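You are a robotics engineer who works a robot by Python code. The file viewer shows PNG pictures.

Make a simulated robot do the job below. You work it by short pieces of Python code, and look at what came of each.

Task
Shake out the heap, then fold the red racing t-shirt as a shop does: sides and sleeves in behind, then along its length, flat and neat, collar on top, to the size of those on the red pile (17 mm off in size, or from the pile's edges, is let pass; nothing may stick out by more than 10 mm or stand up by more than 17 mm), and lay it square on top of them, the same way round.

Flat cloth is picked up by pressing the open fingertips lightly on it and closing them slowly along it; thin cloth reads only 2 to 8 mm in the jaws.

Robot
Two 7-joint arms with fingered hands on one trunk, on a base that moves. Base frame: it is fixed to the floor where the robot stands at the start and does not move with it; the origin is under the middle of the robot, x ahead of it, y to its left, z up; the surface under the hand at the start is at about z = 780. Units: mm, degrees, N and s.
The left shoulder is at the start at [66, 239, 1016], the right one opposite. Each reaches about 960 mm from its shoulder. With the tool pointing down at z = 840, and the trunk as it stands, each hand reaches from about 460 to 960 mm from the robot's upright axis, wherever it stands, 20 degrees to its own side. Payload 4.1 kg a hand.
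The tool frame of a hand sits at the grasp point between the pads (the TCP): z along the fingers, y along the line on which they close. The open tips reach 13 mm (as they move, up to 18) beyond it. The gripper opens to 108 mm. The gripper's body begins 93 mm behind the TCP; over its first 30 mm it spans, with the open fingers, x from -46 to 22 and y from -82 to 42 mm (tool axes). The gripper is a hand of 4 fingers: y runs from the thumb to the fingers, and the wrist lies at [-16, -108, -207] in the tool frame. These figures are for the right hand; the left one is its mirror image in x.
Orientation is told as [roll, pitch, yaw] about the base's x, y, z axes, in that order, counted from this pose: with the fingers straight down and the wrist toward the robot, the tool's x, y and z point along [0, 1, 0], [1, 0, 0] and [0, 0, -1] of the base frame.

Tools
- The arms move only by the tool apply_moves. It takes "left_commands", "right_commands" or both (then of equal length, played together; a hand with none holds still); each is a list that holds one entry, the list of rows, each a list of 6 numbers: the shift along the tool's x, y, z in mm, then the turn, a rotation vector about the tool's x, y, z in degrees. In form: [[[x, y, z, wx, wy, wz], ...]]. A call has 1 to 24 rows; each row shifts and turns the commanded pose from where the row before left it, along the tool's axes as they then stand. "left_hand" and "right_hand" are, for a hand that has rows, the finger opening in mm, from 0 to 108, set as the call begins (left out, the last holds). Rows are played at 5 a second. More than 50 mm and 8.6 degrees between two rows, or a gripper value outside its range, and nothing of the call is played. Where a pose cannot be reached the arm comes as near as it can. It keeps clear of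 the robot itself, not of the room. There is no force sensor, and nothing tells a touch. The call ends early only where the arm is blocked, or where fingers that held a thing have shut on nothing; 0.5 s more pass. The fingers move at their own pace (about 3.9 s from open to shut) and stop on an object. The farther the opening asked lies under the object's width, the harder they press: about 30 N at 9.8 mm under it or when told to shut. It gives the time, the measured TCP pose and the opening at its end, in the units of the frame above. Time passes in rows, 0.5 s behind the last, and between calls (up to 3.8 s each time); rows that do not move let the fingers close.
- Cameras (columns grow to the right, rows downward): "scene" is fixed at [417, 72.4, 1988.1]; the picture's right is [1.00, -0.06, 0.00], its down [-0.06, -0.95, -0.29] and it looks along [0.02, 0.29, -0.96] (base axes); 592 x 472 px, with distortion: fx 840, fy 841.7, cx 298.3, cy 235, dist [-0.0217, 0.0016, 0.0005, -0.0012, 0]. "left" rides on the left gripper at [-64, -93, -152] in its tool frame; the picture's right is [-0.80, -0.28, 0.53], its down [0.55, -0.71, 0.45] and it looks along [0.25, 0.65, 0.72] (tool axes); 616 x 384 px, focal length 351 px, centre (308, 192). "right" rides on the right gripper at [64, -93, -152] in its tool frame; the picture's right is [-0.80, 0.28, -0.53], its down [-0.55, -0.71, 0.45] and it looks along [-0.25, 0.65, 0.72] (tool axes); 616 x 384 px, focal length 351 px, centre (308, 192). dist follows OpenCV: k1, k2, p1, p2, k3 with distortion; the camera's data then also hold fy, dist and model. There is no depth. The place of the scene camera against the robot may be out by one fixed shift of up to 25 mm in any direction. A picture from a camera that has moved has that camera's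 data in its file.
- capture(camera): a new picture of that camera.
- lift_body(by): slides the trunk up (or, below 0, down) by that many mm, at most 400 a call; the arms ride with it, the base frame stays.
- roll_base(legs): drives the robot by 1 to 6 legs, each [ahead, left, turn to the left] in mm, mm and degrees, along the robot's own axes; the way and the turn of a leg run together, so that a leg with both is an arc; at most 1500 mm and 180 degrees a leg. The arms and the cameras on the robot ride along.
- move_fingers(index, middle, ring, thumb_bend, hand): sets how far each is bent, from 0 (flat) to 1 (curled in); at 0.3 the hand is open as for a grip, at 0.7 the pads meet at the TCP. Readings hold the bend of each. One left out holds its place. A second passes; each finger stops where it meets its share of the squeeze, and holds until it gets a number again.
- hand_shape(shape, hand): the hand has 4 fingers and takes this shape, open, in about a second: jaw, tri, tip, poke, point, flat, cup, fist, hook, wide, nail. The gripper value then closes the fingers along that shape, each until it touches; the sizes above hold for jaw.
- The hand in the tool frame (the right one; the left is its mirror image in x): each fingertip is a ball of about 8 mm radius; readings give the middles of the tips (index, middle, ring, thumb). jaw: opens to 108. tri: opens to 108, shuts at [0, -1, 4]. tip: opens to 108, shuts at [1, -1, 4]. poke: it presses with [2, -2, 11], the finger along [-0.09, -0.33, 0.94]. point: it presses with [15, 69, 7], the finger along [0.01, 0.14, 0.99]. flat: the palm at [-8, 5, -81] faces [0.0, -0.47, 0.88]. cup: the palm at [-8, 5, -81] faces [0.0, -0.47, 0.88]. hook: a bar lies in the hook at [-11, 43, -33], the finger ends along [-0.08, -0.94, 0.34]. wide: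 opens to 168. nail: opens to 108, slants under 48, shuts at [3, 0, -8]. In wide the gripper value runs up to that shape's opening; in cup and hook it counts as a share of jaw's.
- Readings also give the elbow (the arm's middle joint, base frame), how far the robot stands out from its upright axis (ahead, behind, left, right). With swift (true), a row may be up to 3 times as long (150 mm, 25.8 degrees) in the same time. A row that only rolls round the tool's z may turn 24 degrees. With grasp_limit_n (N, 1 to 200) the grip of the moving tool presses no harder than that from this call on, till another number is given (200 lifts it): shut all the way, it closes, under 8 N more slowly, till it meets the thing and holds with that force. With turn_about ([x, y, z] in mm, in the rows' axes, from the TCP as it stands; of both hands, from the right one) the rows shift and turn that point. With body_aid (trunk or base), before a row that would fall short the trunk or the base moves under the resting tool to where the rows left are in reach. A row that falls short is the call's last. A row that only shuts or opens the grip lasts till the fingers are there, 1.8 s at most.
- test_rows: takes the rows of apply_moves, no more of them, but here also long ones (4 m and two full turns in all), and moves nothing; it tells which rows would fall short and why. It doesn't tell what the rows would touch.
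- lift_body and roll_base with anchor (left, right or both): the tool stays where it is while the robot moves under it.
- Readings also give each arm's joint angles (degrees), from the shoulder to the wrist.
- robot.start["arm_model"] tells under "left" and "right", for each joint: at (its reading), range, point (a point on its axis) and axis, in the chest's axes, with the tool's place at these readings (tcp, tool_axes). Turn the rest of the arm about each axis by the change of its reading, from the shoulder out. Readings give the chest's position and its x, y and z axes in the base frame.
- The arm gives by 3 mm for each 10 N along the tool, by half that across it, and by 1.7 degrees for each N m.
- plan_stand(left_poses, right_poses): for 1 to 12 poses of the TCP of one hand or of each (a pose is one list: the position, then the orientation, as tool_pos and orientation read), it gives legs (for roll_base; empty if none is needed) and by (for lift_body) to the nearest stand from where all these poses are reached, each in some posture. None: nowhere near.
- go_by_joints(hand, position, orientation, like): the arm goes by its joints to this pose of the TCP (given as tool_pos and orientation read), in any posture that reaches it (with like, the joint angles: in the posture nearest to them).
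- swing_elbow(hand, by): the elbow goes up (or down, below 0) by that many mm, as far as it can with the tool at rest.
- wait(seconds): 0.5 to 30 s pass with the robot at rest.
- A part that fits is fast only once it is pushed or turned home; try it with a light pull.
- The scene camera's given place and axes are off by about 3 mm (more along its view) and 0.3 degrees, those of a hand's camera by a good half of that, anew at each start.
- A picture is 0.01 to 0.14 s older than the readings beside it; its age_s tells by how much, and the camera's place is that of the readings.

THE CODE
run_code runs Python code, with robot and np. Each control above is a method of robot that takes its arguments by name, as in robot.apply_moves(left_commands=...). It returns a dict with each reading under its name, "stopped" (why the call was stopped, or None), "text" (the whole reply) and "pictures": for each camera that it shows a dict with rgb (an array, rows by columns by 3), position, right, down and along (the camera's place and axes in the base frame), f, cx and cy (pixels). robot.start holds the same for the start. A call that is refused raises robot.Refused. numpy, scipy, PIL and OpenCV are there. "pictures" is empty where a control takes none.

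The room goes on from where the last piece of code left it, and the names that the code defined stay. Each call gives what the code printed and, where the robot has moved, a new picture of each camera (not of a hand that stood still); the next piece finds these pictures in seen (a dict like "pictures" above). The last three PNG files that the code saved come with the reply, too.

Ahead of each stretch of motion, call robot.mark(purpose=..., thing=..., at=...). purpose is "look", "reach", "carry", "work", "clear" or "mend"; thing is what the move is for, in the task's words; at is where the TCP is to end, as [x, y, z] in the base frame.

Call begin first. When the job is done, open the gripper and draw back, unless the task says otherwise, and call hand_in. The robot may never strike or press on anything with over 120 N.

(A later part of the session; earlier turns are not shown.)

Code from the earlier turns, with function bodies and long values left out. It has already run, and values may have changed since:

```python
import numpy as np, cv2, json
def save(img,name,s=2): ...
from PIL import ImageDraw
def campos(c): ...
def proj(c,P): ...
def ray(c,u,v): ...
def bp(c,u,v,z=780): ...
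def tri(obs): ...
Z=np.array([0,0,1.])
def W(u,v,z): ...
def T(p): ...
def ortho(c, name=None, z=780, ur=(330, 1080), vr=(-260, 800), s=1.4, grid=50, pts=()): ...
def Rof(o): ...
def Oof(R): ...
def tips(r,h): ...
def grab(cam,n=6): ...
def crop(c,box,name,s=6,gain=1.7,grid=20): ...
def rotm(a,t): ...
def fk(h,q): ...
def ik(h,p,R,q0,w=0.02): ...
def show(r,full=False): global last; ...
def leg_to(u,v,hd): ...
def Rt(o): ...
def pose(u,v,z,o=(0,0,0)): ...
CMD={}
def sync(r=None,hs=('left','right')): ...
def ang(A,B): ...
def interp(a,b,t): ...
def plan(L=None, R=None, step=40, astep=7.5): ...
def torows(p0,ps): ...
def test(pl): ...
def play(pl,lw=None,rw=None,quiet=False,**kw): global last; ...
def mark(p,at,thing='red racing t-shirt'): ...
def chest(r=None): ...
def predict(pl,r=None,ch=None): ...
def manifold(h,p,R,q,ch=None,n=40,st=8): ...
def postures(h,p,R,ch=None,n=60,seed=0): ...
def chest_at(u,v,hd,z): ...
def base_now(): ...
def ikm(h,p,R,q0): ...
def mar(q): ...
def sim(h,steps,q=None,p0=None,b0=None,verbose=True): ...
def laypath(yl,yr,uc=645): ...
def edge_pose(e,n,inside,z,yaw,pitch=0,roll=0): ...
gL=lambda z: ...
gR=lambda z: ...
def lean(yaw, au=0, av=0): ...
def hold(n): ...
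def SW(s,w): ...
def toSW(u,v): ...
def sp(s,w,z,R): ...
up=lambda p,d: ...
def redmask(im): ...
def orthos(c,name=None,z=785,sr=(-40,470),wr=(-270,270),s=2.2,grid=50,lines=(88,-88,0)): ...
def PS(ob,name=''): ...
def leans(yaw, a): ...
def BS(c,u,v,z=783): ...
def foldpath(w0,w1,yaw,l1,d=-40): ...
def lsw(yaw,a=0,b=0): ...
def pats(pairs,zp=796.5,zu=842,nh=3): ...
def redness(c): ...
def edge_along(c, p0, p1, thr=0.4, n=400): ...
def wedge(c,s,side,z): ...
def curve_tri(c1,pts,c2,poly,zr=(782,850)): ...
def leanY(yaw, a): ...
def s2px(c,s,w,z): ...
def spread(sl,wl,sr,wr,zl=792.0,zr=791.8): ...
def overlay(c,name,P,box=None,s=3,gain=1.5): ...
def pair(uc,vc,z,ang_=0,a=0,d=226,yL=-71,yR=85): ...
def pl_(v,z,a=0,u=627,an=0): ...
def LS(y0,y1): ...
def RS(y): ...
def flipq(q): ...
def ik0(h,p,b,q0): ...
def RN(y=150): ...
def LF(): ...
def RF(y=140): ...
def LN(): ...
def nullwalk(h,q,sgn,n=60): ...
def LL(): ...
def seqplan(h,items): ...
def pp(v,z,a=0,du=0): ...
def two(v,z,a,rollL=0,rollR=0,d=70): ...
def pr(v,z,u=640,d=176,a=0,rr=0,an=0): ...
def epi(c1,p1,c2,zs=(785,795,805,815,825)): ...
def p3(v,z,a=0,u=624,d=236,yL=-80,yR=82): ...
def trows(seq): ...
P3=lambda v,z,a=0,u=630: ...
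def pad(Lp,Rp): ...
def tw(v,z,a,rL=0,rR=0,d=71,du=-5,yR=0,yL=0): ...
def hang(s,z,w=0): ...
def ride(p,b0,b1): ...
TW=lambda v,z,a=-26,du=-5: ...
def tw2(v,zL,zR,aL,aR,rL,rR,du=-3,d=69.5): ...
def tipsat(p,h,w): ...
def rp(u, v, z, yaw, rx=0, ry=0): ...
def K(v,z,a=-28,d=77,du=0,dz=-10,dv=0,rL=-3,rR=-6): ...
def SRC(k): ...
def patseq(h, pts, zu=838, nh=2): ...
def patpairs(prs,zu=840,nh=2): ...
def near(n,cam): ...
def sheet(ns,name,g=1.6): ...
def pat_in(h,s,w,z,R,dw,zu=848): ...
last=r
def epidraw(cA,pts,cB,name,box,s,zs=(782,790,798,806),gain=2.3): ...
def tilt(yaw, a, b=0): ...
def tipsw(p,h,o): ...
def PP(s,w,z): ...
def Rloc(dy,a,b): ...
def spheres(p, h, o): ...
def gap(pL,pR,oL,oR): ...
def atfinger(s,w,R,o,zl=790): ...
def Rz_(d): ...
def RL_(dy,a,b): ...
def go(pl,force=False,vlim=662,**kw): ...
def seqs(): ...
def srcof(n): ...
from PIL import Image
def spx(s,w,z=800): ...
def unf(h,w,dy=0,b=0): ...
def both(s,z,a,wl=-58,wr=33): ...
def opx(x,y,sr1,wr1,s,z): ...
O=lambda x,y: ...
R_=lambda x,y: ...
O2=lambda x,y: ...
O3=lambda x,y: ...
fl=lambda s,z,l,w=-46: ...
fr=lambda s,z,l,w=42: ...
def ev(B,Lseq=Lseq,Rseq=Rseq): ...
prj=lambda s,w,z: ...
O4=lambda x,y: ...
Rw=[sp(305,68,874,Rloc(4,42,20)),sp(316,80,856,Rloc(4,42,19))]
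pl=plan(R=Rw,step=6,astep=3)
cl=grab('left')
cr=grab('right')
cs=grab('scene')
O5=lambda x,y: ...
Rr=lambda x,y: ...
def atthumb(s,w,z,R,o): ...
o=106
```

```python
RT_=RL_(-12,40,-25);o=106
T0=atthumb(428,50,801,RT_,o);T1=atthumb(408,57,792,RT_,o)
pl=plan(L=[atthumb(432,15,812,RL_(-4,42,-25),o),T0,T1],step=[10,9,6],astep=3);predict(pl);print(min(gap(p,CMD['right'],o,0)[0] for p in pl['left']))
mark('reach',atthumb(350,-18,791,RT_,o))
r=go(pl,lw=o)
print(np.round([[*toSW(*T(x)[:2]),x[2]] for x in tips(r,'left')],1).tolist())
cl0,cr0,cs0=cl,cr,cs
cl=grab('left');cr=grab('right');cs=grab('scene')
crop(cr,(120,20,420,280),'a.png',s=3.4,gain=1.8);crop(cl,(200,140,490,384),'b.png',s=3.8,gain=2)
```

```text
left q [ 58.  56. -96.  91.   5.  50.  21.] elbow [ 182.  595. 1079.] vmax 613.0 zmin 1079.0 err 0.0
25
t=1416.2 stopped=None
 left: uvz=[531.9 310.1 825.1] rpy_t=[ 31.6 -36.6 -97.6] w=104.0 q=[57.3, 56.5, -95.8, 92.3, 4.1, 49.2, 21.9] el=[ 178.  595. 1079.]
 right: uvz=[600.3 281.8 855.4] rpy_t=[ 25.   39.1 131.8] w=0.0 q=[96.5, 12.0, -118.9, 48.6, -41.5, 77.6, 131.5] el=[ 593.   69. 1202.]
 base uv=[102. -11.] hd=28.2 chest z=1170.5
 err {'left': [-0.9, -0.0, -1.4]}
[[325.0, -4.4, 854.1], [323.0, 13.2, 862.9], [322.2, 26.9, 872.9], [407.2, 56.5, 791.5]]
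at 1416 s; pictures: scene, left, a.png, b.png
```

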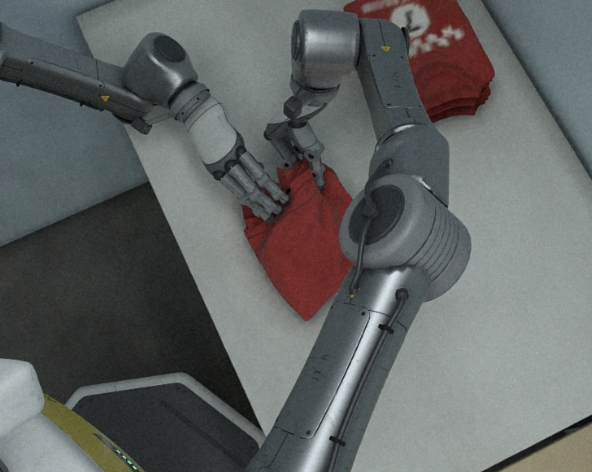

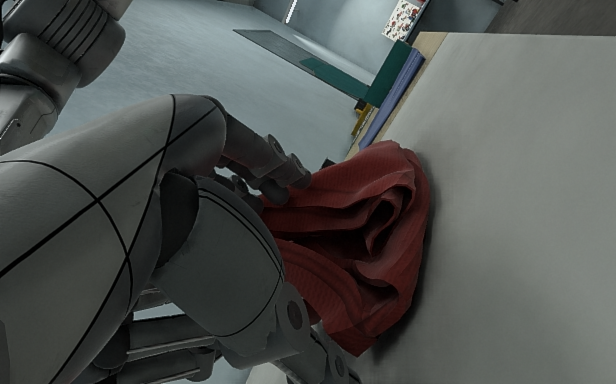

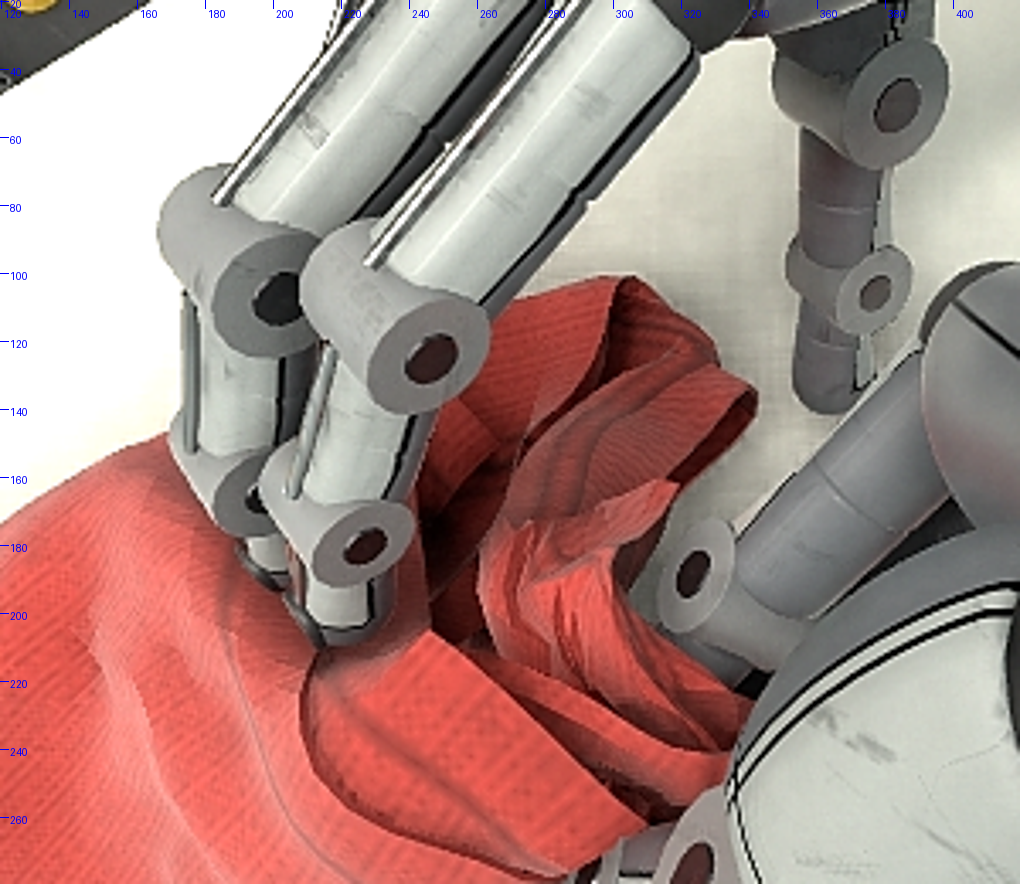

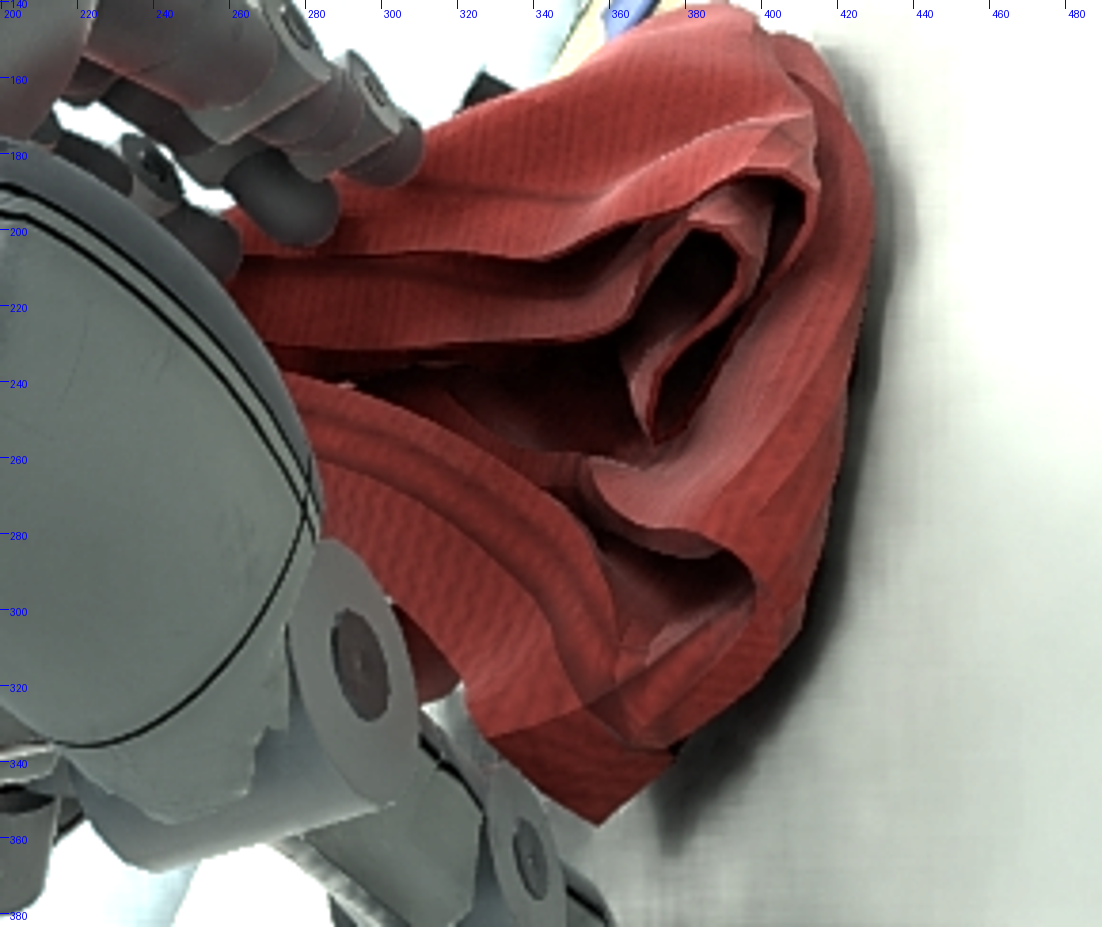

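```python
PS([(cr,342,139),(cl,357,356)],'tip low')
PS([(cr,340,134),(cl,326,333)],'tip high')
PS([(cr,331,125),(cl,376,338)],'shoulder end')
PS([(cr,303,101),(cl,398,296)],'corner')
for p in [(376,362),(357,356),(376,338),(400,318),(411,300)]: print(p,[BS(cl,*p,z).tolist() for z in (781,787,793,800)])
print(proj(cl,tips(last,'left')).round(0))
```

```text
tip low [393.8  46.9] [541.9 341.4 789.6] [[-0.6, -0.1], [-0.4, 0.8]]
tip high [392.5  45.4] [541.  339.7 807. ] [[-0.8, -0.2], [-0.5, 1.1]]
shoulder end [397.2  33.8] [528.4 339.8 787.8] [[-0.9, -0.3], [-0.6, 1.5]]
corner [398.8   9.3] [505.  332.4 790.8] [[2.0, 0.8], [0.9, -3.5]]
(376, 362) [[394.0, 44.0], [409.0, 38.0], [423.0, 31.0], [439.0, 23.0]]
(357, 356) [[370.0, 58.0], [387.0, 50.0], [403.0, 42.0], [422.0, 33.0]]
(376, 338) [[379.0, 40.0], [395.0, 34.0], [410.0, 28.0], [428.0, 21.0]]
(400, 318) [[391.0, 22.0], [405.0, 17.0], [419.0, 13.0], [436.0, 7.0]]
(411, 300) [[390.0, 12.0], [405.0, 8.0], [419.0, 5.0], [436.0, 0.0]]
[[301. 181.]
 [277. 197.]
 [254. 207.]
 [344. 391.]]
at 1416 s; pictures: none, as the robot has not moved
```

```python
Rw=[sp(311,80,873,Rloc(4,41,21))]
print(gap(CMD['left'],Rw[0],o,0),gap(atthumb(372,54,790.5,RT_,o),Rw[0],o,0))
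mark('work',Rw[-1])
r=go(plan(R=Rw,step=6))
cl0,cr0,cs0=cl,cr,cs
cl=grab('left');cr=grab('right');cs=grab('scene')
crop(cr,(220,40,420,240),'a.png',s=4.6,gain=1.8,grid=10);crop(cl,(250,230,450,384),'b.png',s=5,gain=2,grid=10)
```

```text
(20, 14, 0) (23, 28, 5)
t=1417.4 stopped=None
 left: uvz=[531.6 310.1 825.2] rpy_t=[ 31.7 -36.5 -97.6] w=104.0 q=[57.3, 56.6, -95.8, 92.3, 4.1, 49.2, 21.9] el=[ 177.  595. 1079.]
 right: uvz=[602.3 276.7 872.4] rpy_t=[ 27.1  37.7 132.7] w=0.0 q=[97.0, 13.7, -117.9, 49.3, -40.3, 79.6, 130.6] el=[ 599.   61. 1210.]
 base uv=[102. -11.] hd=28.2 chest z=1170.5
 err {'right': [-0.6, 0.3, -0.6]}
at 1428 s; pictures: scene, right, a.png, b.png
```

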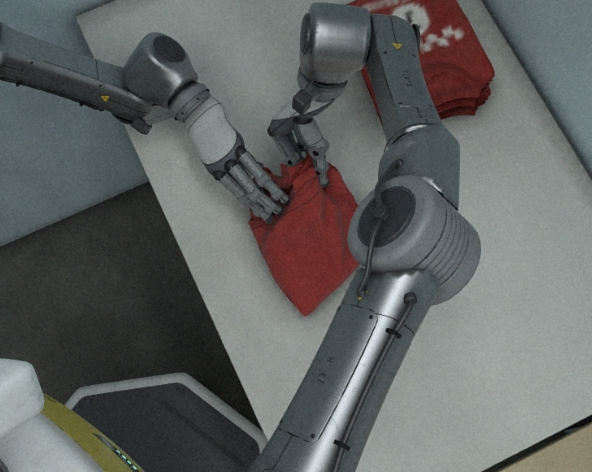

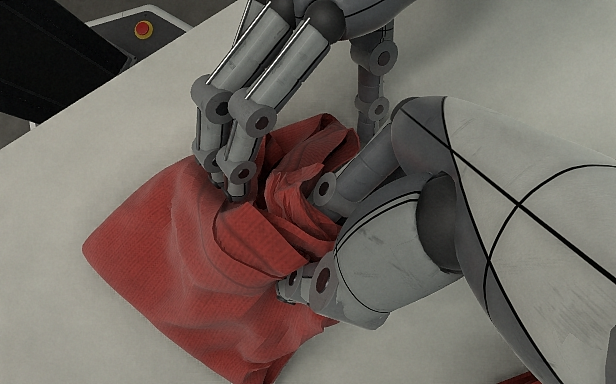

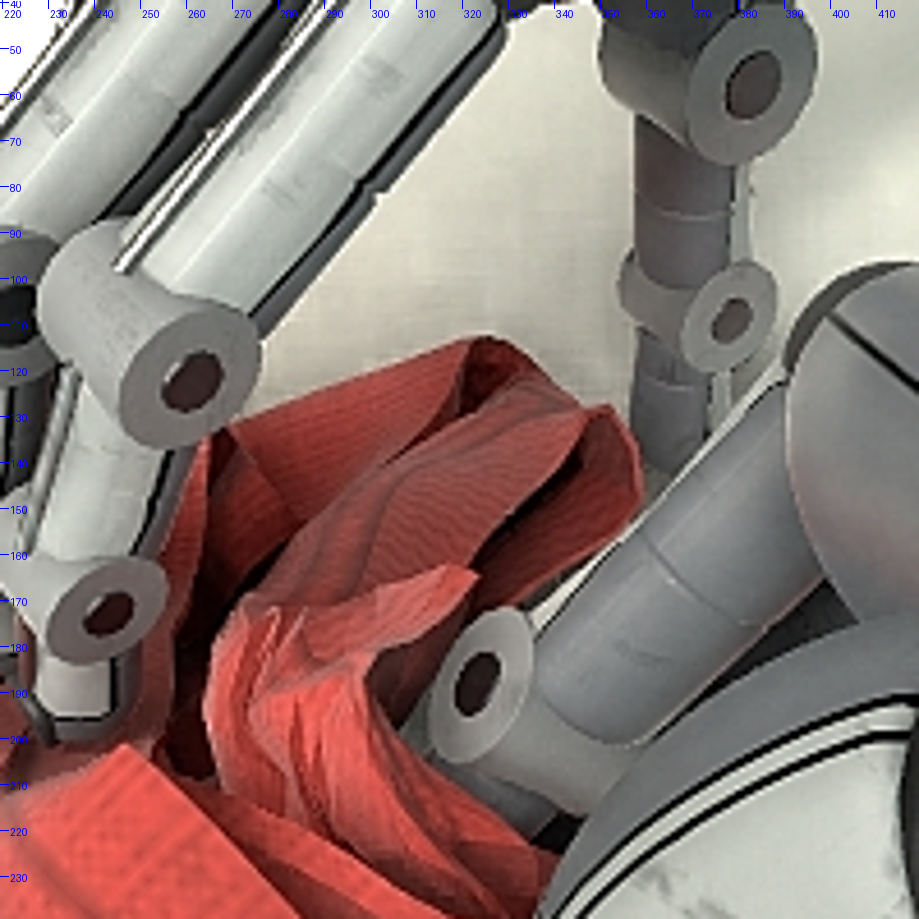

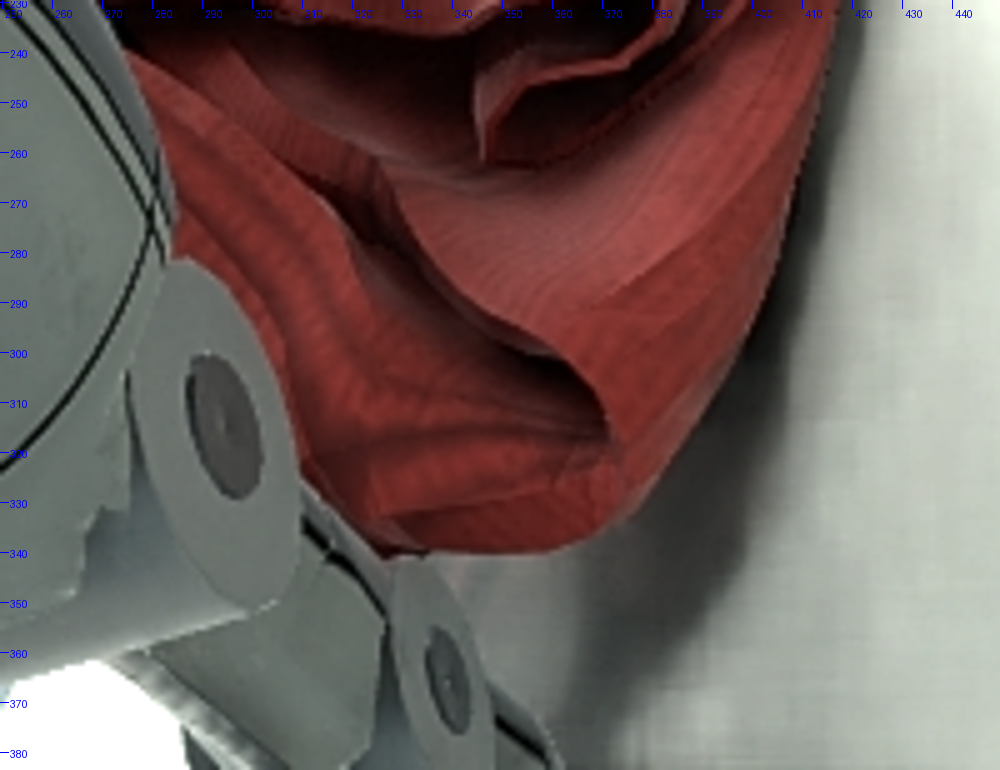

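```python
cl=grab('left');cr=grab('right');cs=grab('scene')
crop(cl,(0,0,616,384),'a.png',s=2.2,gain=1.6)
crop(cr,(0,0,616,384),'b.png',s=2.2,gain=1.6)
print(orthos(cs,'c.png',z=800,sr=(100,480),wr=(-180,180),s=3))
print(tipsw(CMD['left'],'left',106),tipsw(CMD['right'],'right',0))
for c in (cl,cr):
    t=T(c['position']);print(toSW(t[0],t[1]),t[2])
```

```text
{190: (13, 14), 220: (-62, 56), 250: (-57, 102), 280: (-48, 122), 310: (-37, 133), 340: (-23, 112), 370: (57, 90)}
[[324.0, -4.0, 856.0], [321.0, 13.0, 864.6], [322.0, 28.0, 874.9], [408.0, 57.0, 792.0]] [[314.0, 68.0, 868.5], [315.0, 86.0, 861.7], [319.0, 104.0, 858.1], [302.0, 81.0, 876.8]]
[548.32342376 -27.69952578] 846.7
[341.26199749  79.92377909] 1059.3
at 1435 s; pictures: a.png, b.png, c.png
```

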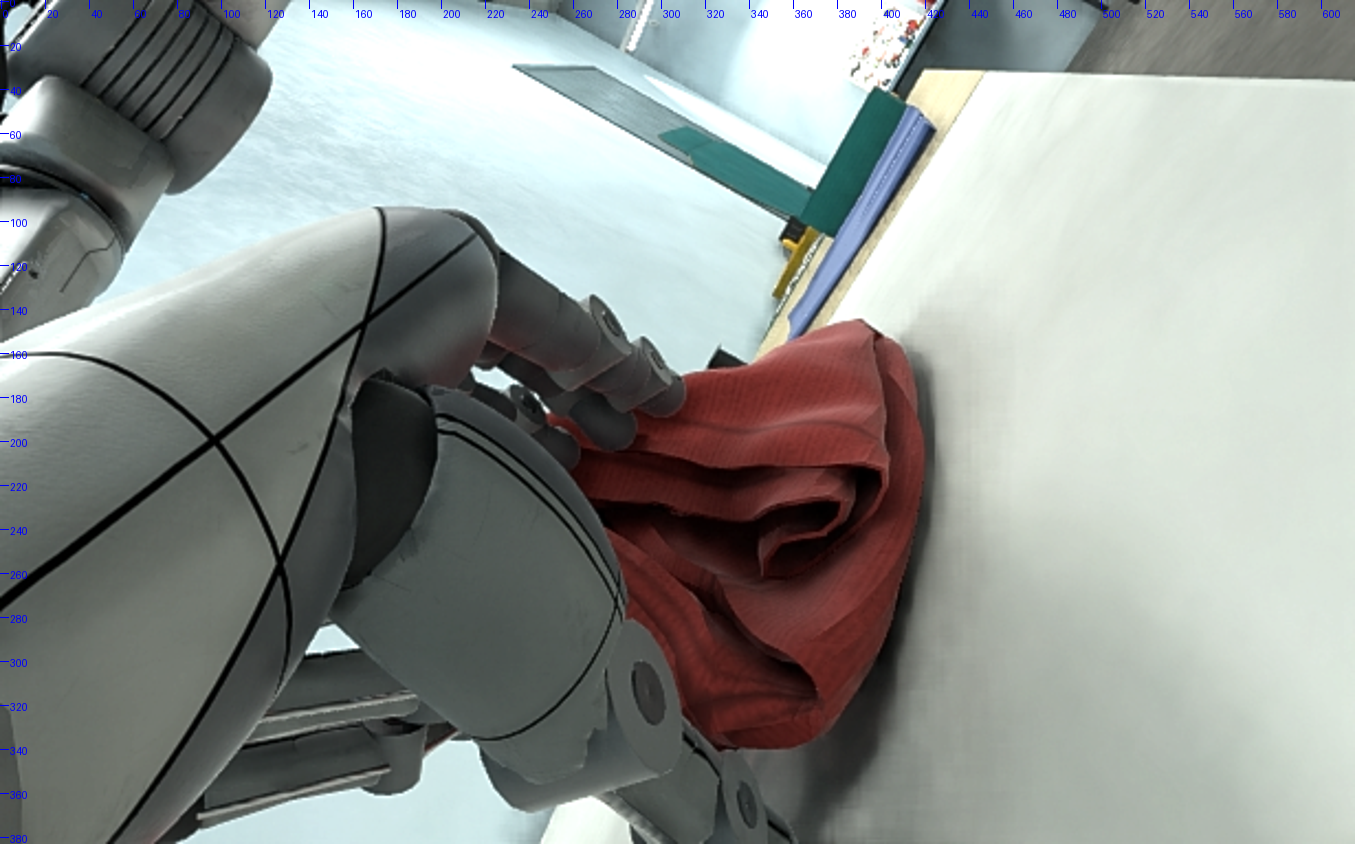

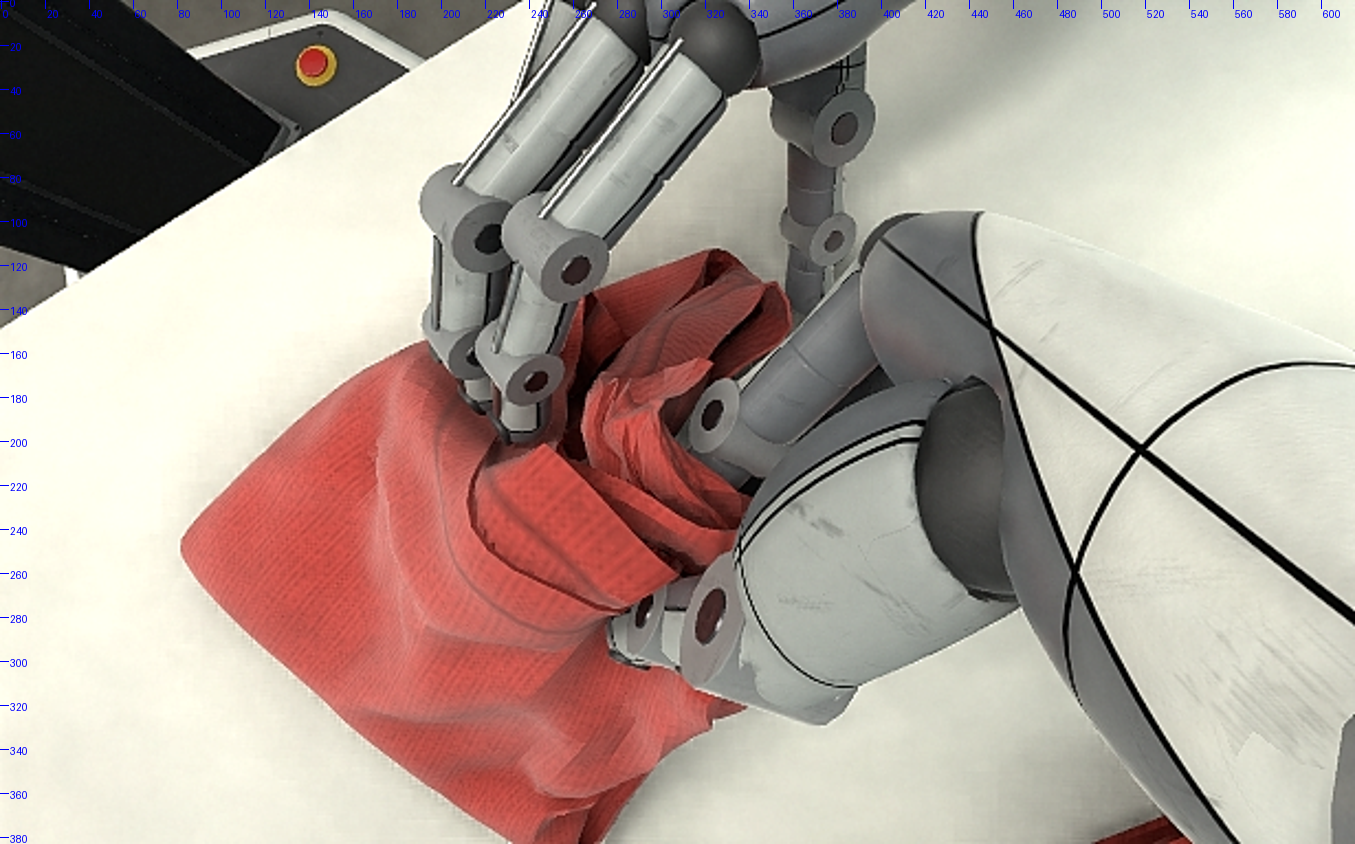

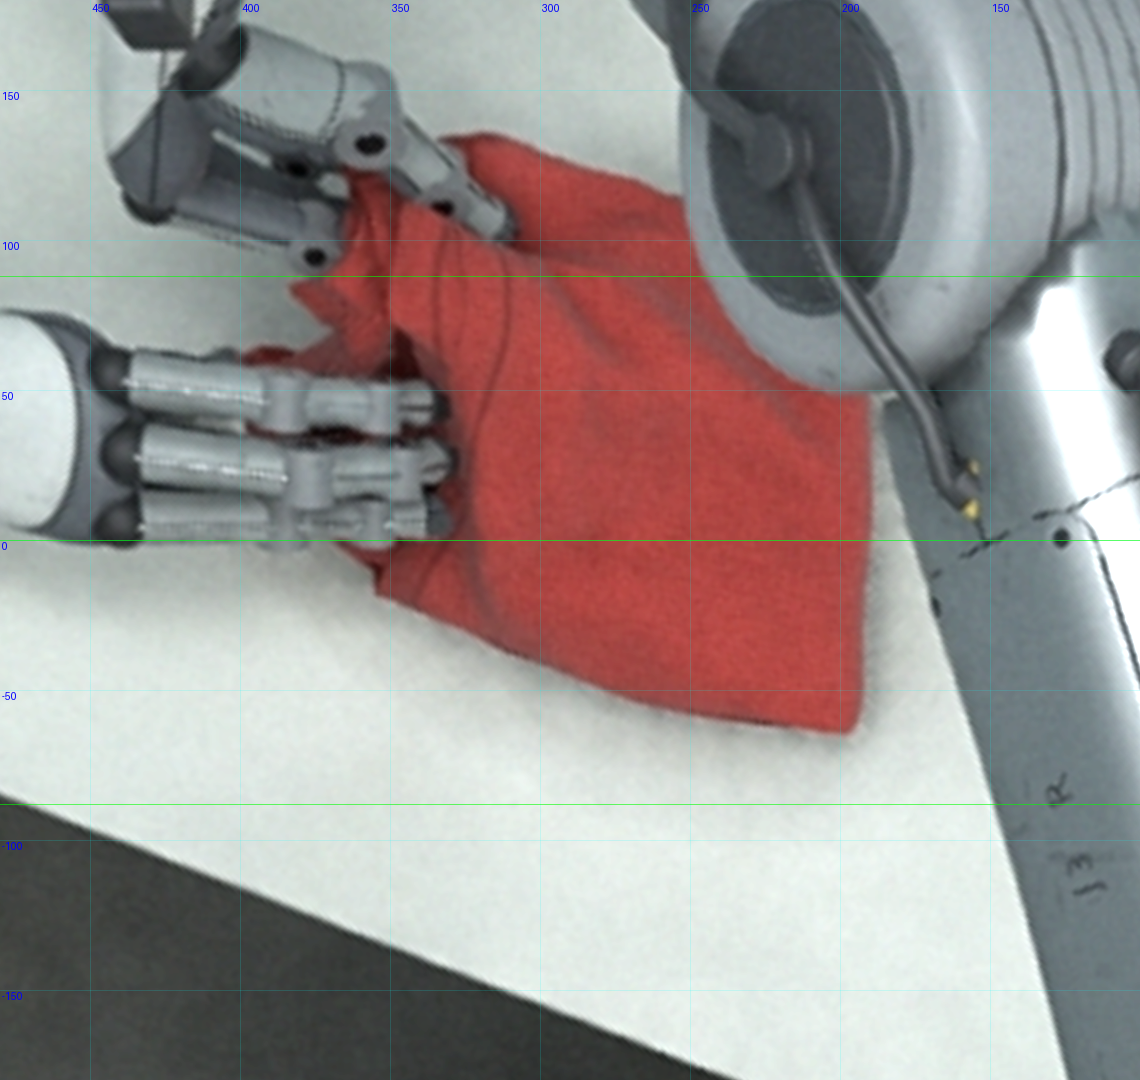

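```python
def upview(c,name,tgt,f=1500,size=(1300,1000),gain=2.0,marks=(),gam=0.8):
    C=np.array(c['position'],float);a=tgt-C;a/=np.linalg.norm(a)
    r=np.cross(a,Z);r/=np.linalg.norm(r);d=np.cross(a,r)
    X,Y=np.meshgrid(np.arange(size[0])-size[0]/2,np.arange(size[1])-size[1]/2)
    P=C+200*(a+X[...,None]/f*r+Y[...,None]/f*d)
    px=proj(c,P.reshape(-1,3)).reshape(*X.shape,2).astype(np.float32)
    raw=cv2.remap(c['rgb'],px[...,0],px[...,1],cv2.INTER_CUBIC)
    im=(255*np.clip(raw/255.*gain,0,1)**gam).astype(np.uint8)
    I=Image.fromarray(im);D=ImageDraw.Draw(I)
    for m,lab in marks:
        q=m-C;x=q@r/(q@a)*f+size[0]/2;y=q@d/(q@a)*f+size[1]/2
        D.ellipse([x-4,y-4,x+4,y+4],outline=(0,255,0),width=2);D.text((x+5,y),lab,fill=(0,0,255))
    I.save(name)
    return lambda x,y: tuple(px[int(y),int(x)].round(1).tolist())
mk=[(PP(s,w,780.5),f'{s},{w}') for s in (340,370,400) for w in (-40,-10,20,50)]
uv=upview(cl,'a.png',PP(350,15,820),gain=1.5,marks=mk)
epidraw(cr,[(357,135),(352,128),(325,113),(340,128),(357,150)],cl,'b.png',(270,200,430,384),6,zs=(790,800,810,820,830,840))
crop(cr,(240,90,400,230),'c.png',s=7,gain=1.5,grid=10)
```

```text
(357, 135) [401.  51.]
(352, 128) [403.  45.]
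(325, 113) [400.  21.]
(340, 128) [398.  38.]
(357, 150) [392.  58.]
at 1435 s; pictures: a.png, b.png, c.png
```

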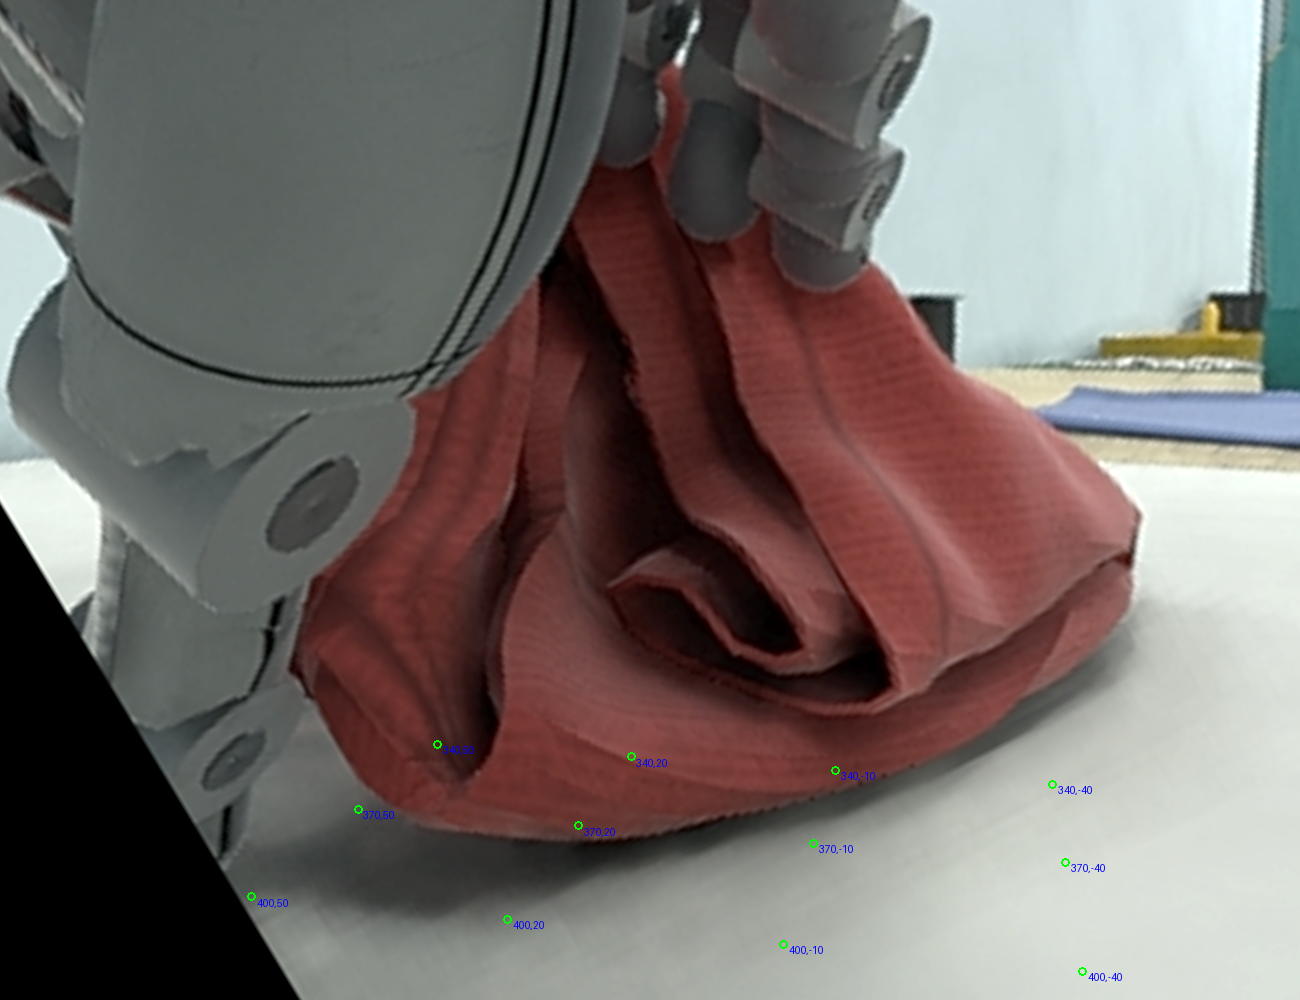

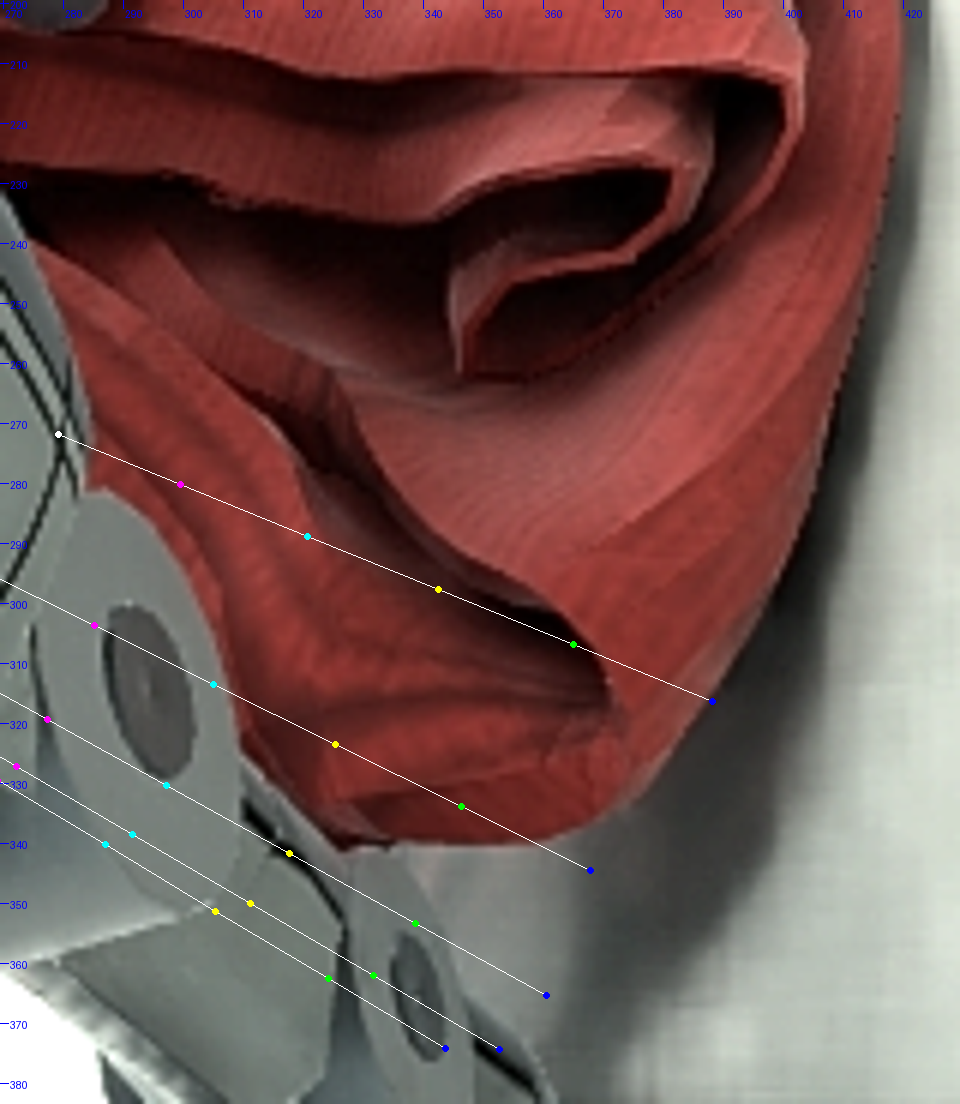

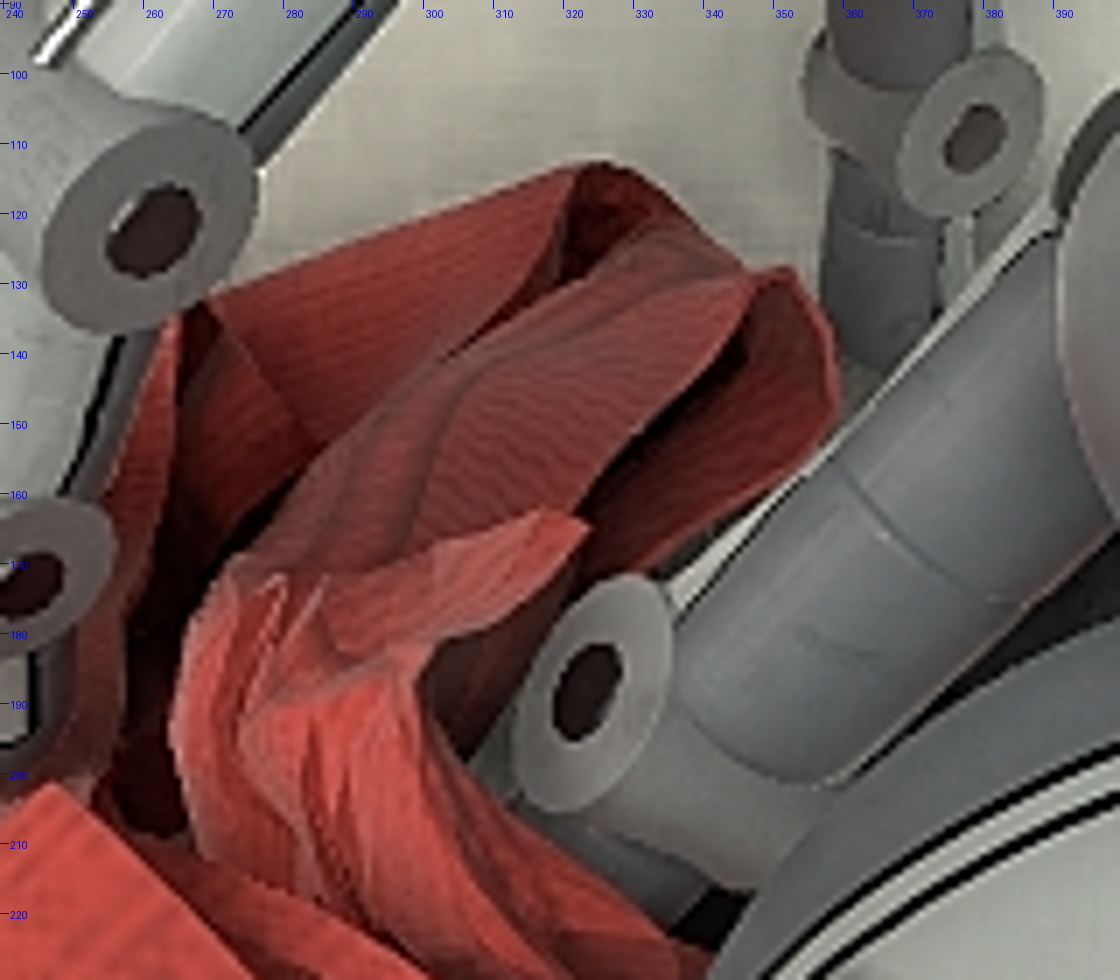

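```python
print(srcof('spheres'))
def swz(P): 
    t=T(P);return [*toSW(t[0],t[1]).round(0).tolist(),round(float(t[2]))]
A,ra=spheres(CMD['left'],'left',106)
for a,r in zip(A,ra): print(swz(a),r)
print(last['left_joint angles'],T(last['left_elbow']))
for dy,a,b in [(-12,40,-25),(-12,50,-25),(-12,55,-15),(0,50,-15),(10,50,-20),(0,55,0),(-12,55,0),(15,50,0)]:
    R=RL_(dy,a,b)
    print(dy,a,b)
    ps=[atthumb(380,52,790.5,R,106),atthumb(340,-10,790.5,R,106)]
    sim('left',[(p,None) for p in ps]);print([gap(p,CMD['right'],106,0) for p in ps],tipsw(ps[1],'left',106))
```

```text
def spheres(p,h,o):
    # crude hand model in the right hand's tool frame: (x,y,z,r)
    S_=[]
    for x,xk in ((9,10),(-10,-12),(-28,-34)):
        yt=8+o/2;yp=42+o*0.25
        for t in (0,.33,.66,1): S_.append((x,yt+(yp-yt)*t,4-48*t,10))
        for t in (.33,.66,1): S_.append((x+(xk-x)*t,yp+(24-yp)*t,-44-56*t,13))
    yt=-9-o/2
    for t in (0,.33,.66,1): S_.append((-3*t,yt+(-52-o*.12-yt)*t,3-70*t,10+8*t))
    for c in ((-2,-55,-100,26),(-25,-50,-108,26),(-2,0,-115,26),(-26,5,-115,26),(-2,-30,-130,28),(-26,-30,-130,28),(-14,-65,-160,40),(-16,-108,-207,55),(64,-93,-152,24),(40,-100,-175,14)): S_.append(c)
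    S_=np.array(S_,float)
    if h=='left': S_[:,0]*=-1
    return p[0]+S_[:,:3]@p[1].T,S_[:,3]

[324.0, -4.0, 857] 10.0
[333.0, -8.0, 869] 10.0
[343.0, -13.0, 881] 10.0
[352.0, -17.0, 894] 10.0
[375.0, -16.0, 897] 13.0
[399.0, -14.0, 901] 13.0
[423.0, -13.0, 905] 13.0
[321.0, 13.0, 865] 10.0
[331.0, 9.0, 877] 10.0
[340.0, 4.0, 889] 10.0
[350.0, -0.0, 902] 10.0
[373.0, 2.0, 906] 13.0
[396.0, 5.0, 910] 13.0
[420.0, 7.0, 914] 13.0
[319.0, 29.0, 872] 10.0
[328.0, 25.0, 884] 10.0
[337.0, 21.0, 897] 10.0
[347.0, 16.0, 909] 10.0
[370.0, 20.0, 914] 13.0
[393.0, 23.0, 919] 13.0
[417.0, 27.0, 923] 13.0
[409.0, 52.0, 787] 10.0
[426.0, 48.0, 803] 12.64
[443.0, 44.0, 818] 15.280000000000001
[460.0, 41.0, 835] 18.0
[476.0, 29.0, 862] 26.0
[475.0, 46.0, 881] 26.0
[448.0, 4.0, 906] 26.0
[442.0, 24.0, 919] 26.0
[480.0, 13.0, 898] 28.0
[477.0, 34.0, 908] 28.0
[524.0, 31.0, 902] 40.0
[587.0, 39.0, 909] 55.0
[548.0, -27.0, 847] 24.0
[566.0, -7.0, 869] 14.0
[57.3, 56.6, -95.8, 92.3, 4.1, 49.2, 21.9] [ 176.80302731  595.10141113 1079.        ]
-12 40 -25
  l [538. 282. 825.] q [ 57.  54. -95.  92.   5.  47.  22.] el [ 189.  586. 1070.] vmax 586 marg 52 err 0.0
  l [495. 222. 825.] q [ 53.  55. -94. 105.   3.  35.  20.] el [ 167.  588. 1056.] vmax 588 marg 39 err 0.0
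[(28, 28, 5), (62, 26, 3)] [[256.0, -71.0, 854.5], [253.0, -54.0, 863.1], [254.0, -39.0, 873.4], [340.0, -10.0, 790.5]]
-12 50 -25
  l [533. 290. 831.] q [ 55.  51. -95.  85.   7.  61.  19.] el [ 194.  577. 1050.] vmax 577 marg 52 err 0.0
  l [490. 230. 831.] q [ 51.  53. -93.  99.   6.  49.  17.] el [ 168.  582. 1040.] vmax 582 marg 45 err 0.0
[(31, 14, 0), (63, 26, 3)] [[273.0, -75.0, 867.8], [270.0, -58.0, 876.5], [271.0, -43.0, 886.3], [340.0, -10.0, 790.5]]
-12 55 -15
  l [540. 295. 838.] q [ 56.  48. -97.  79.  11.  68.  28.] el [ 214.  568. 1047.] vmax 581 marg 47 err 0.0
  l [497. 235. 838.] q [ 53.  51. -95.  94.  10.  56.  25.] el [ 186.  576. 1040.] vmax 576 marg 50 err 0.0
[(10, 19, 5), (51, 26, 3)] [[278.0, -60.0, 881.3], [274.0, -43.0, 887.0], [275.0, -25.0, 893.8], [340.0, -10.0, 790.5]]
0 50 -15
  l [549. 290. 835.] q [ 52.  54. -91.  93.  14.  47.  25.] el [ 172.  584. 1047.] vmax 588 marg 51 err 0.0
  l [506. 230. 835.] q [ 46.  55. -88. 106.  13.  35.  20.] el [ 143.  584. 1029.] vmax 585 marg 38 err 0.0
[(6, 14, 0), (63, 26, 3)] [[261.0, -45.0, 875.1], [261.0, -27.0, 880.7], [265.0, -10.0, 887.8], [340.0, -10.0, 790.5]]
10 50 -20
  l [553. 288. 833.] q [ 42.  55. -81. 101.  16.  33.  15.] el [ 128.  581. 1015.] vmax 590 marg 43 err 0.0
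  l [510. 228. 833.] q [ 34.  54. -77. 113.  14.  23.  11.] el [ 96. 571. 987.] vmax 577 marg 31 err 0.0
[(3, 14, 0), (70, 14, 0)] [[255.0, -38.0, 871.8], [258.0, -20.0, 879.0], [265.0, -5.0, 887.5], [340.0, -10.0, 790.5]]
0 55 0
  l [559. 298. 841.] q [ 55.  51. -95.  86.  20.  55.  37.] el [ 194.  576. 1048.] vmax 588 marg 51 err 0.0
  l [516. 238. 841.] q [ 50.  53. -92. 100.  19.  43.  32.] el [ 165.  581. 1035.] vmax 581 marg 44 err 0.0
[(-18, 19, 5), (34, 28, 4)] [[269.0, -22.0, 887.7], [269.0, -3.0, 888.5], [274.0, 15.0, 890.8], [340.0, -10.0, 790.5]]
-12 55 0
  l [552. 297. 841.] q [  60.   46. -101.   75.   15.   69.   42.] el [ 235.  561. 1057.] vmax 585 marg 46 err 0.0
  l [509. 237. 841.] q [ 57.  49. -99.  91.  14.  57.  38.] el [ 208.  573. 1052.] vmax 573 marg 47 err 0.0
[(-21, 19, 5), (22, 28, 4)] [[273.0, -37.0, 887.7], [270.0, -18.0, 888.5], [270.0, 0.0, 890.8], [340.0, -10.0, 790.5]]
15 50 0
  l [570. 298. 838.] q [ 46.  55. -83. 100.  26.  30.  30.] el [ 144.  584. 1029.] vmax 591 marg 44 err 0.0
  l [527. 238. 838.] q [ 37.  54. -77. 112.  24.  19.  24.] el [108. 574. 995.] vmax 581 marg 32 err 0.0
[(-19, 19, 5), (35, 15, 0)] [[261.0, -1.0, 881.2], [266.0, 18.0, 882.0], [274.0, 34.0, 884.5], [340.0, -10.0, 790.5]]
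at 1435 s; pictures: none, as the robot has not moved
```

```python
o=106
R1=RL_(-12,46,-25);R2=RL_(-12,50,-25)
ps=[atthumb(388,53,790.8,R1,o),atthumb(368,46,790.5,R2,o)]
print([gap(p,CMD['right'],o,0) for p in ps])
mark('reach',ps[-1])
r=go(plan(L=ps,step=12))
cl=grab('left');cr=grab('right');cs=grab('scene')
uv=upview(cl,'a.png',PP(345,15,820),f=1200,gain=1.5,marks=mk)
crop(cr,(140,20,460,300),'b.png',s=4,gain=1.5)
print(tips(r,'left'))
```

```text
[(27, 14, 0), (33, 28, 5)]
t=1436.2 stopped=None
 left: uvz=[531.  276.6 830.5] rpy_t=[  36.4  -44.7 -104.9] w=104.0 q=[54.4, 51.8, -93.9, 88.9, 6.5, 56.9, 19.4] el=[ 190.  581. 1049.]
 right: uvz=[602.6 276.7 872.2] rpy_t=[ 27.1  37.7 132.7] w=0.0 q=[97.0, 13.7, -117.9, 49.2, -40.3, 79.7, 130.6] el=[ 599.   61. 1209.]
 base uv=[102. -11.] hd=28.2 chest z=1170.5
 err {'left': [-1.0, 0.1, -0.8]}
[[389.63211837 406.73019227 866.31048689]
 [403.81475171 417.48200689 875.03639051]
 [414.14833694 426.7748413  884.77036426]
 [390.62658014 499.98609682 790.80606773]]
at 1436 s; pictures: scene, left, a.png, b.png
```

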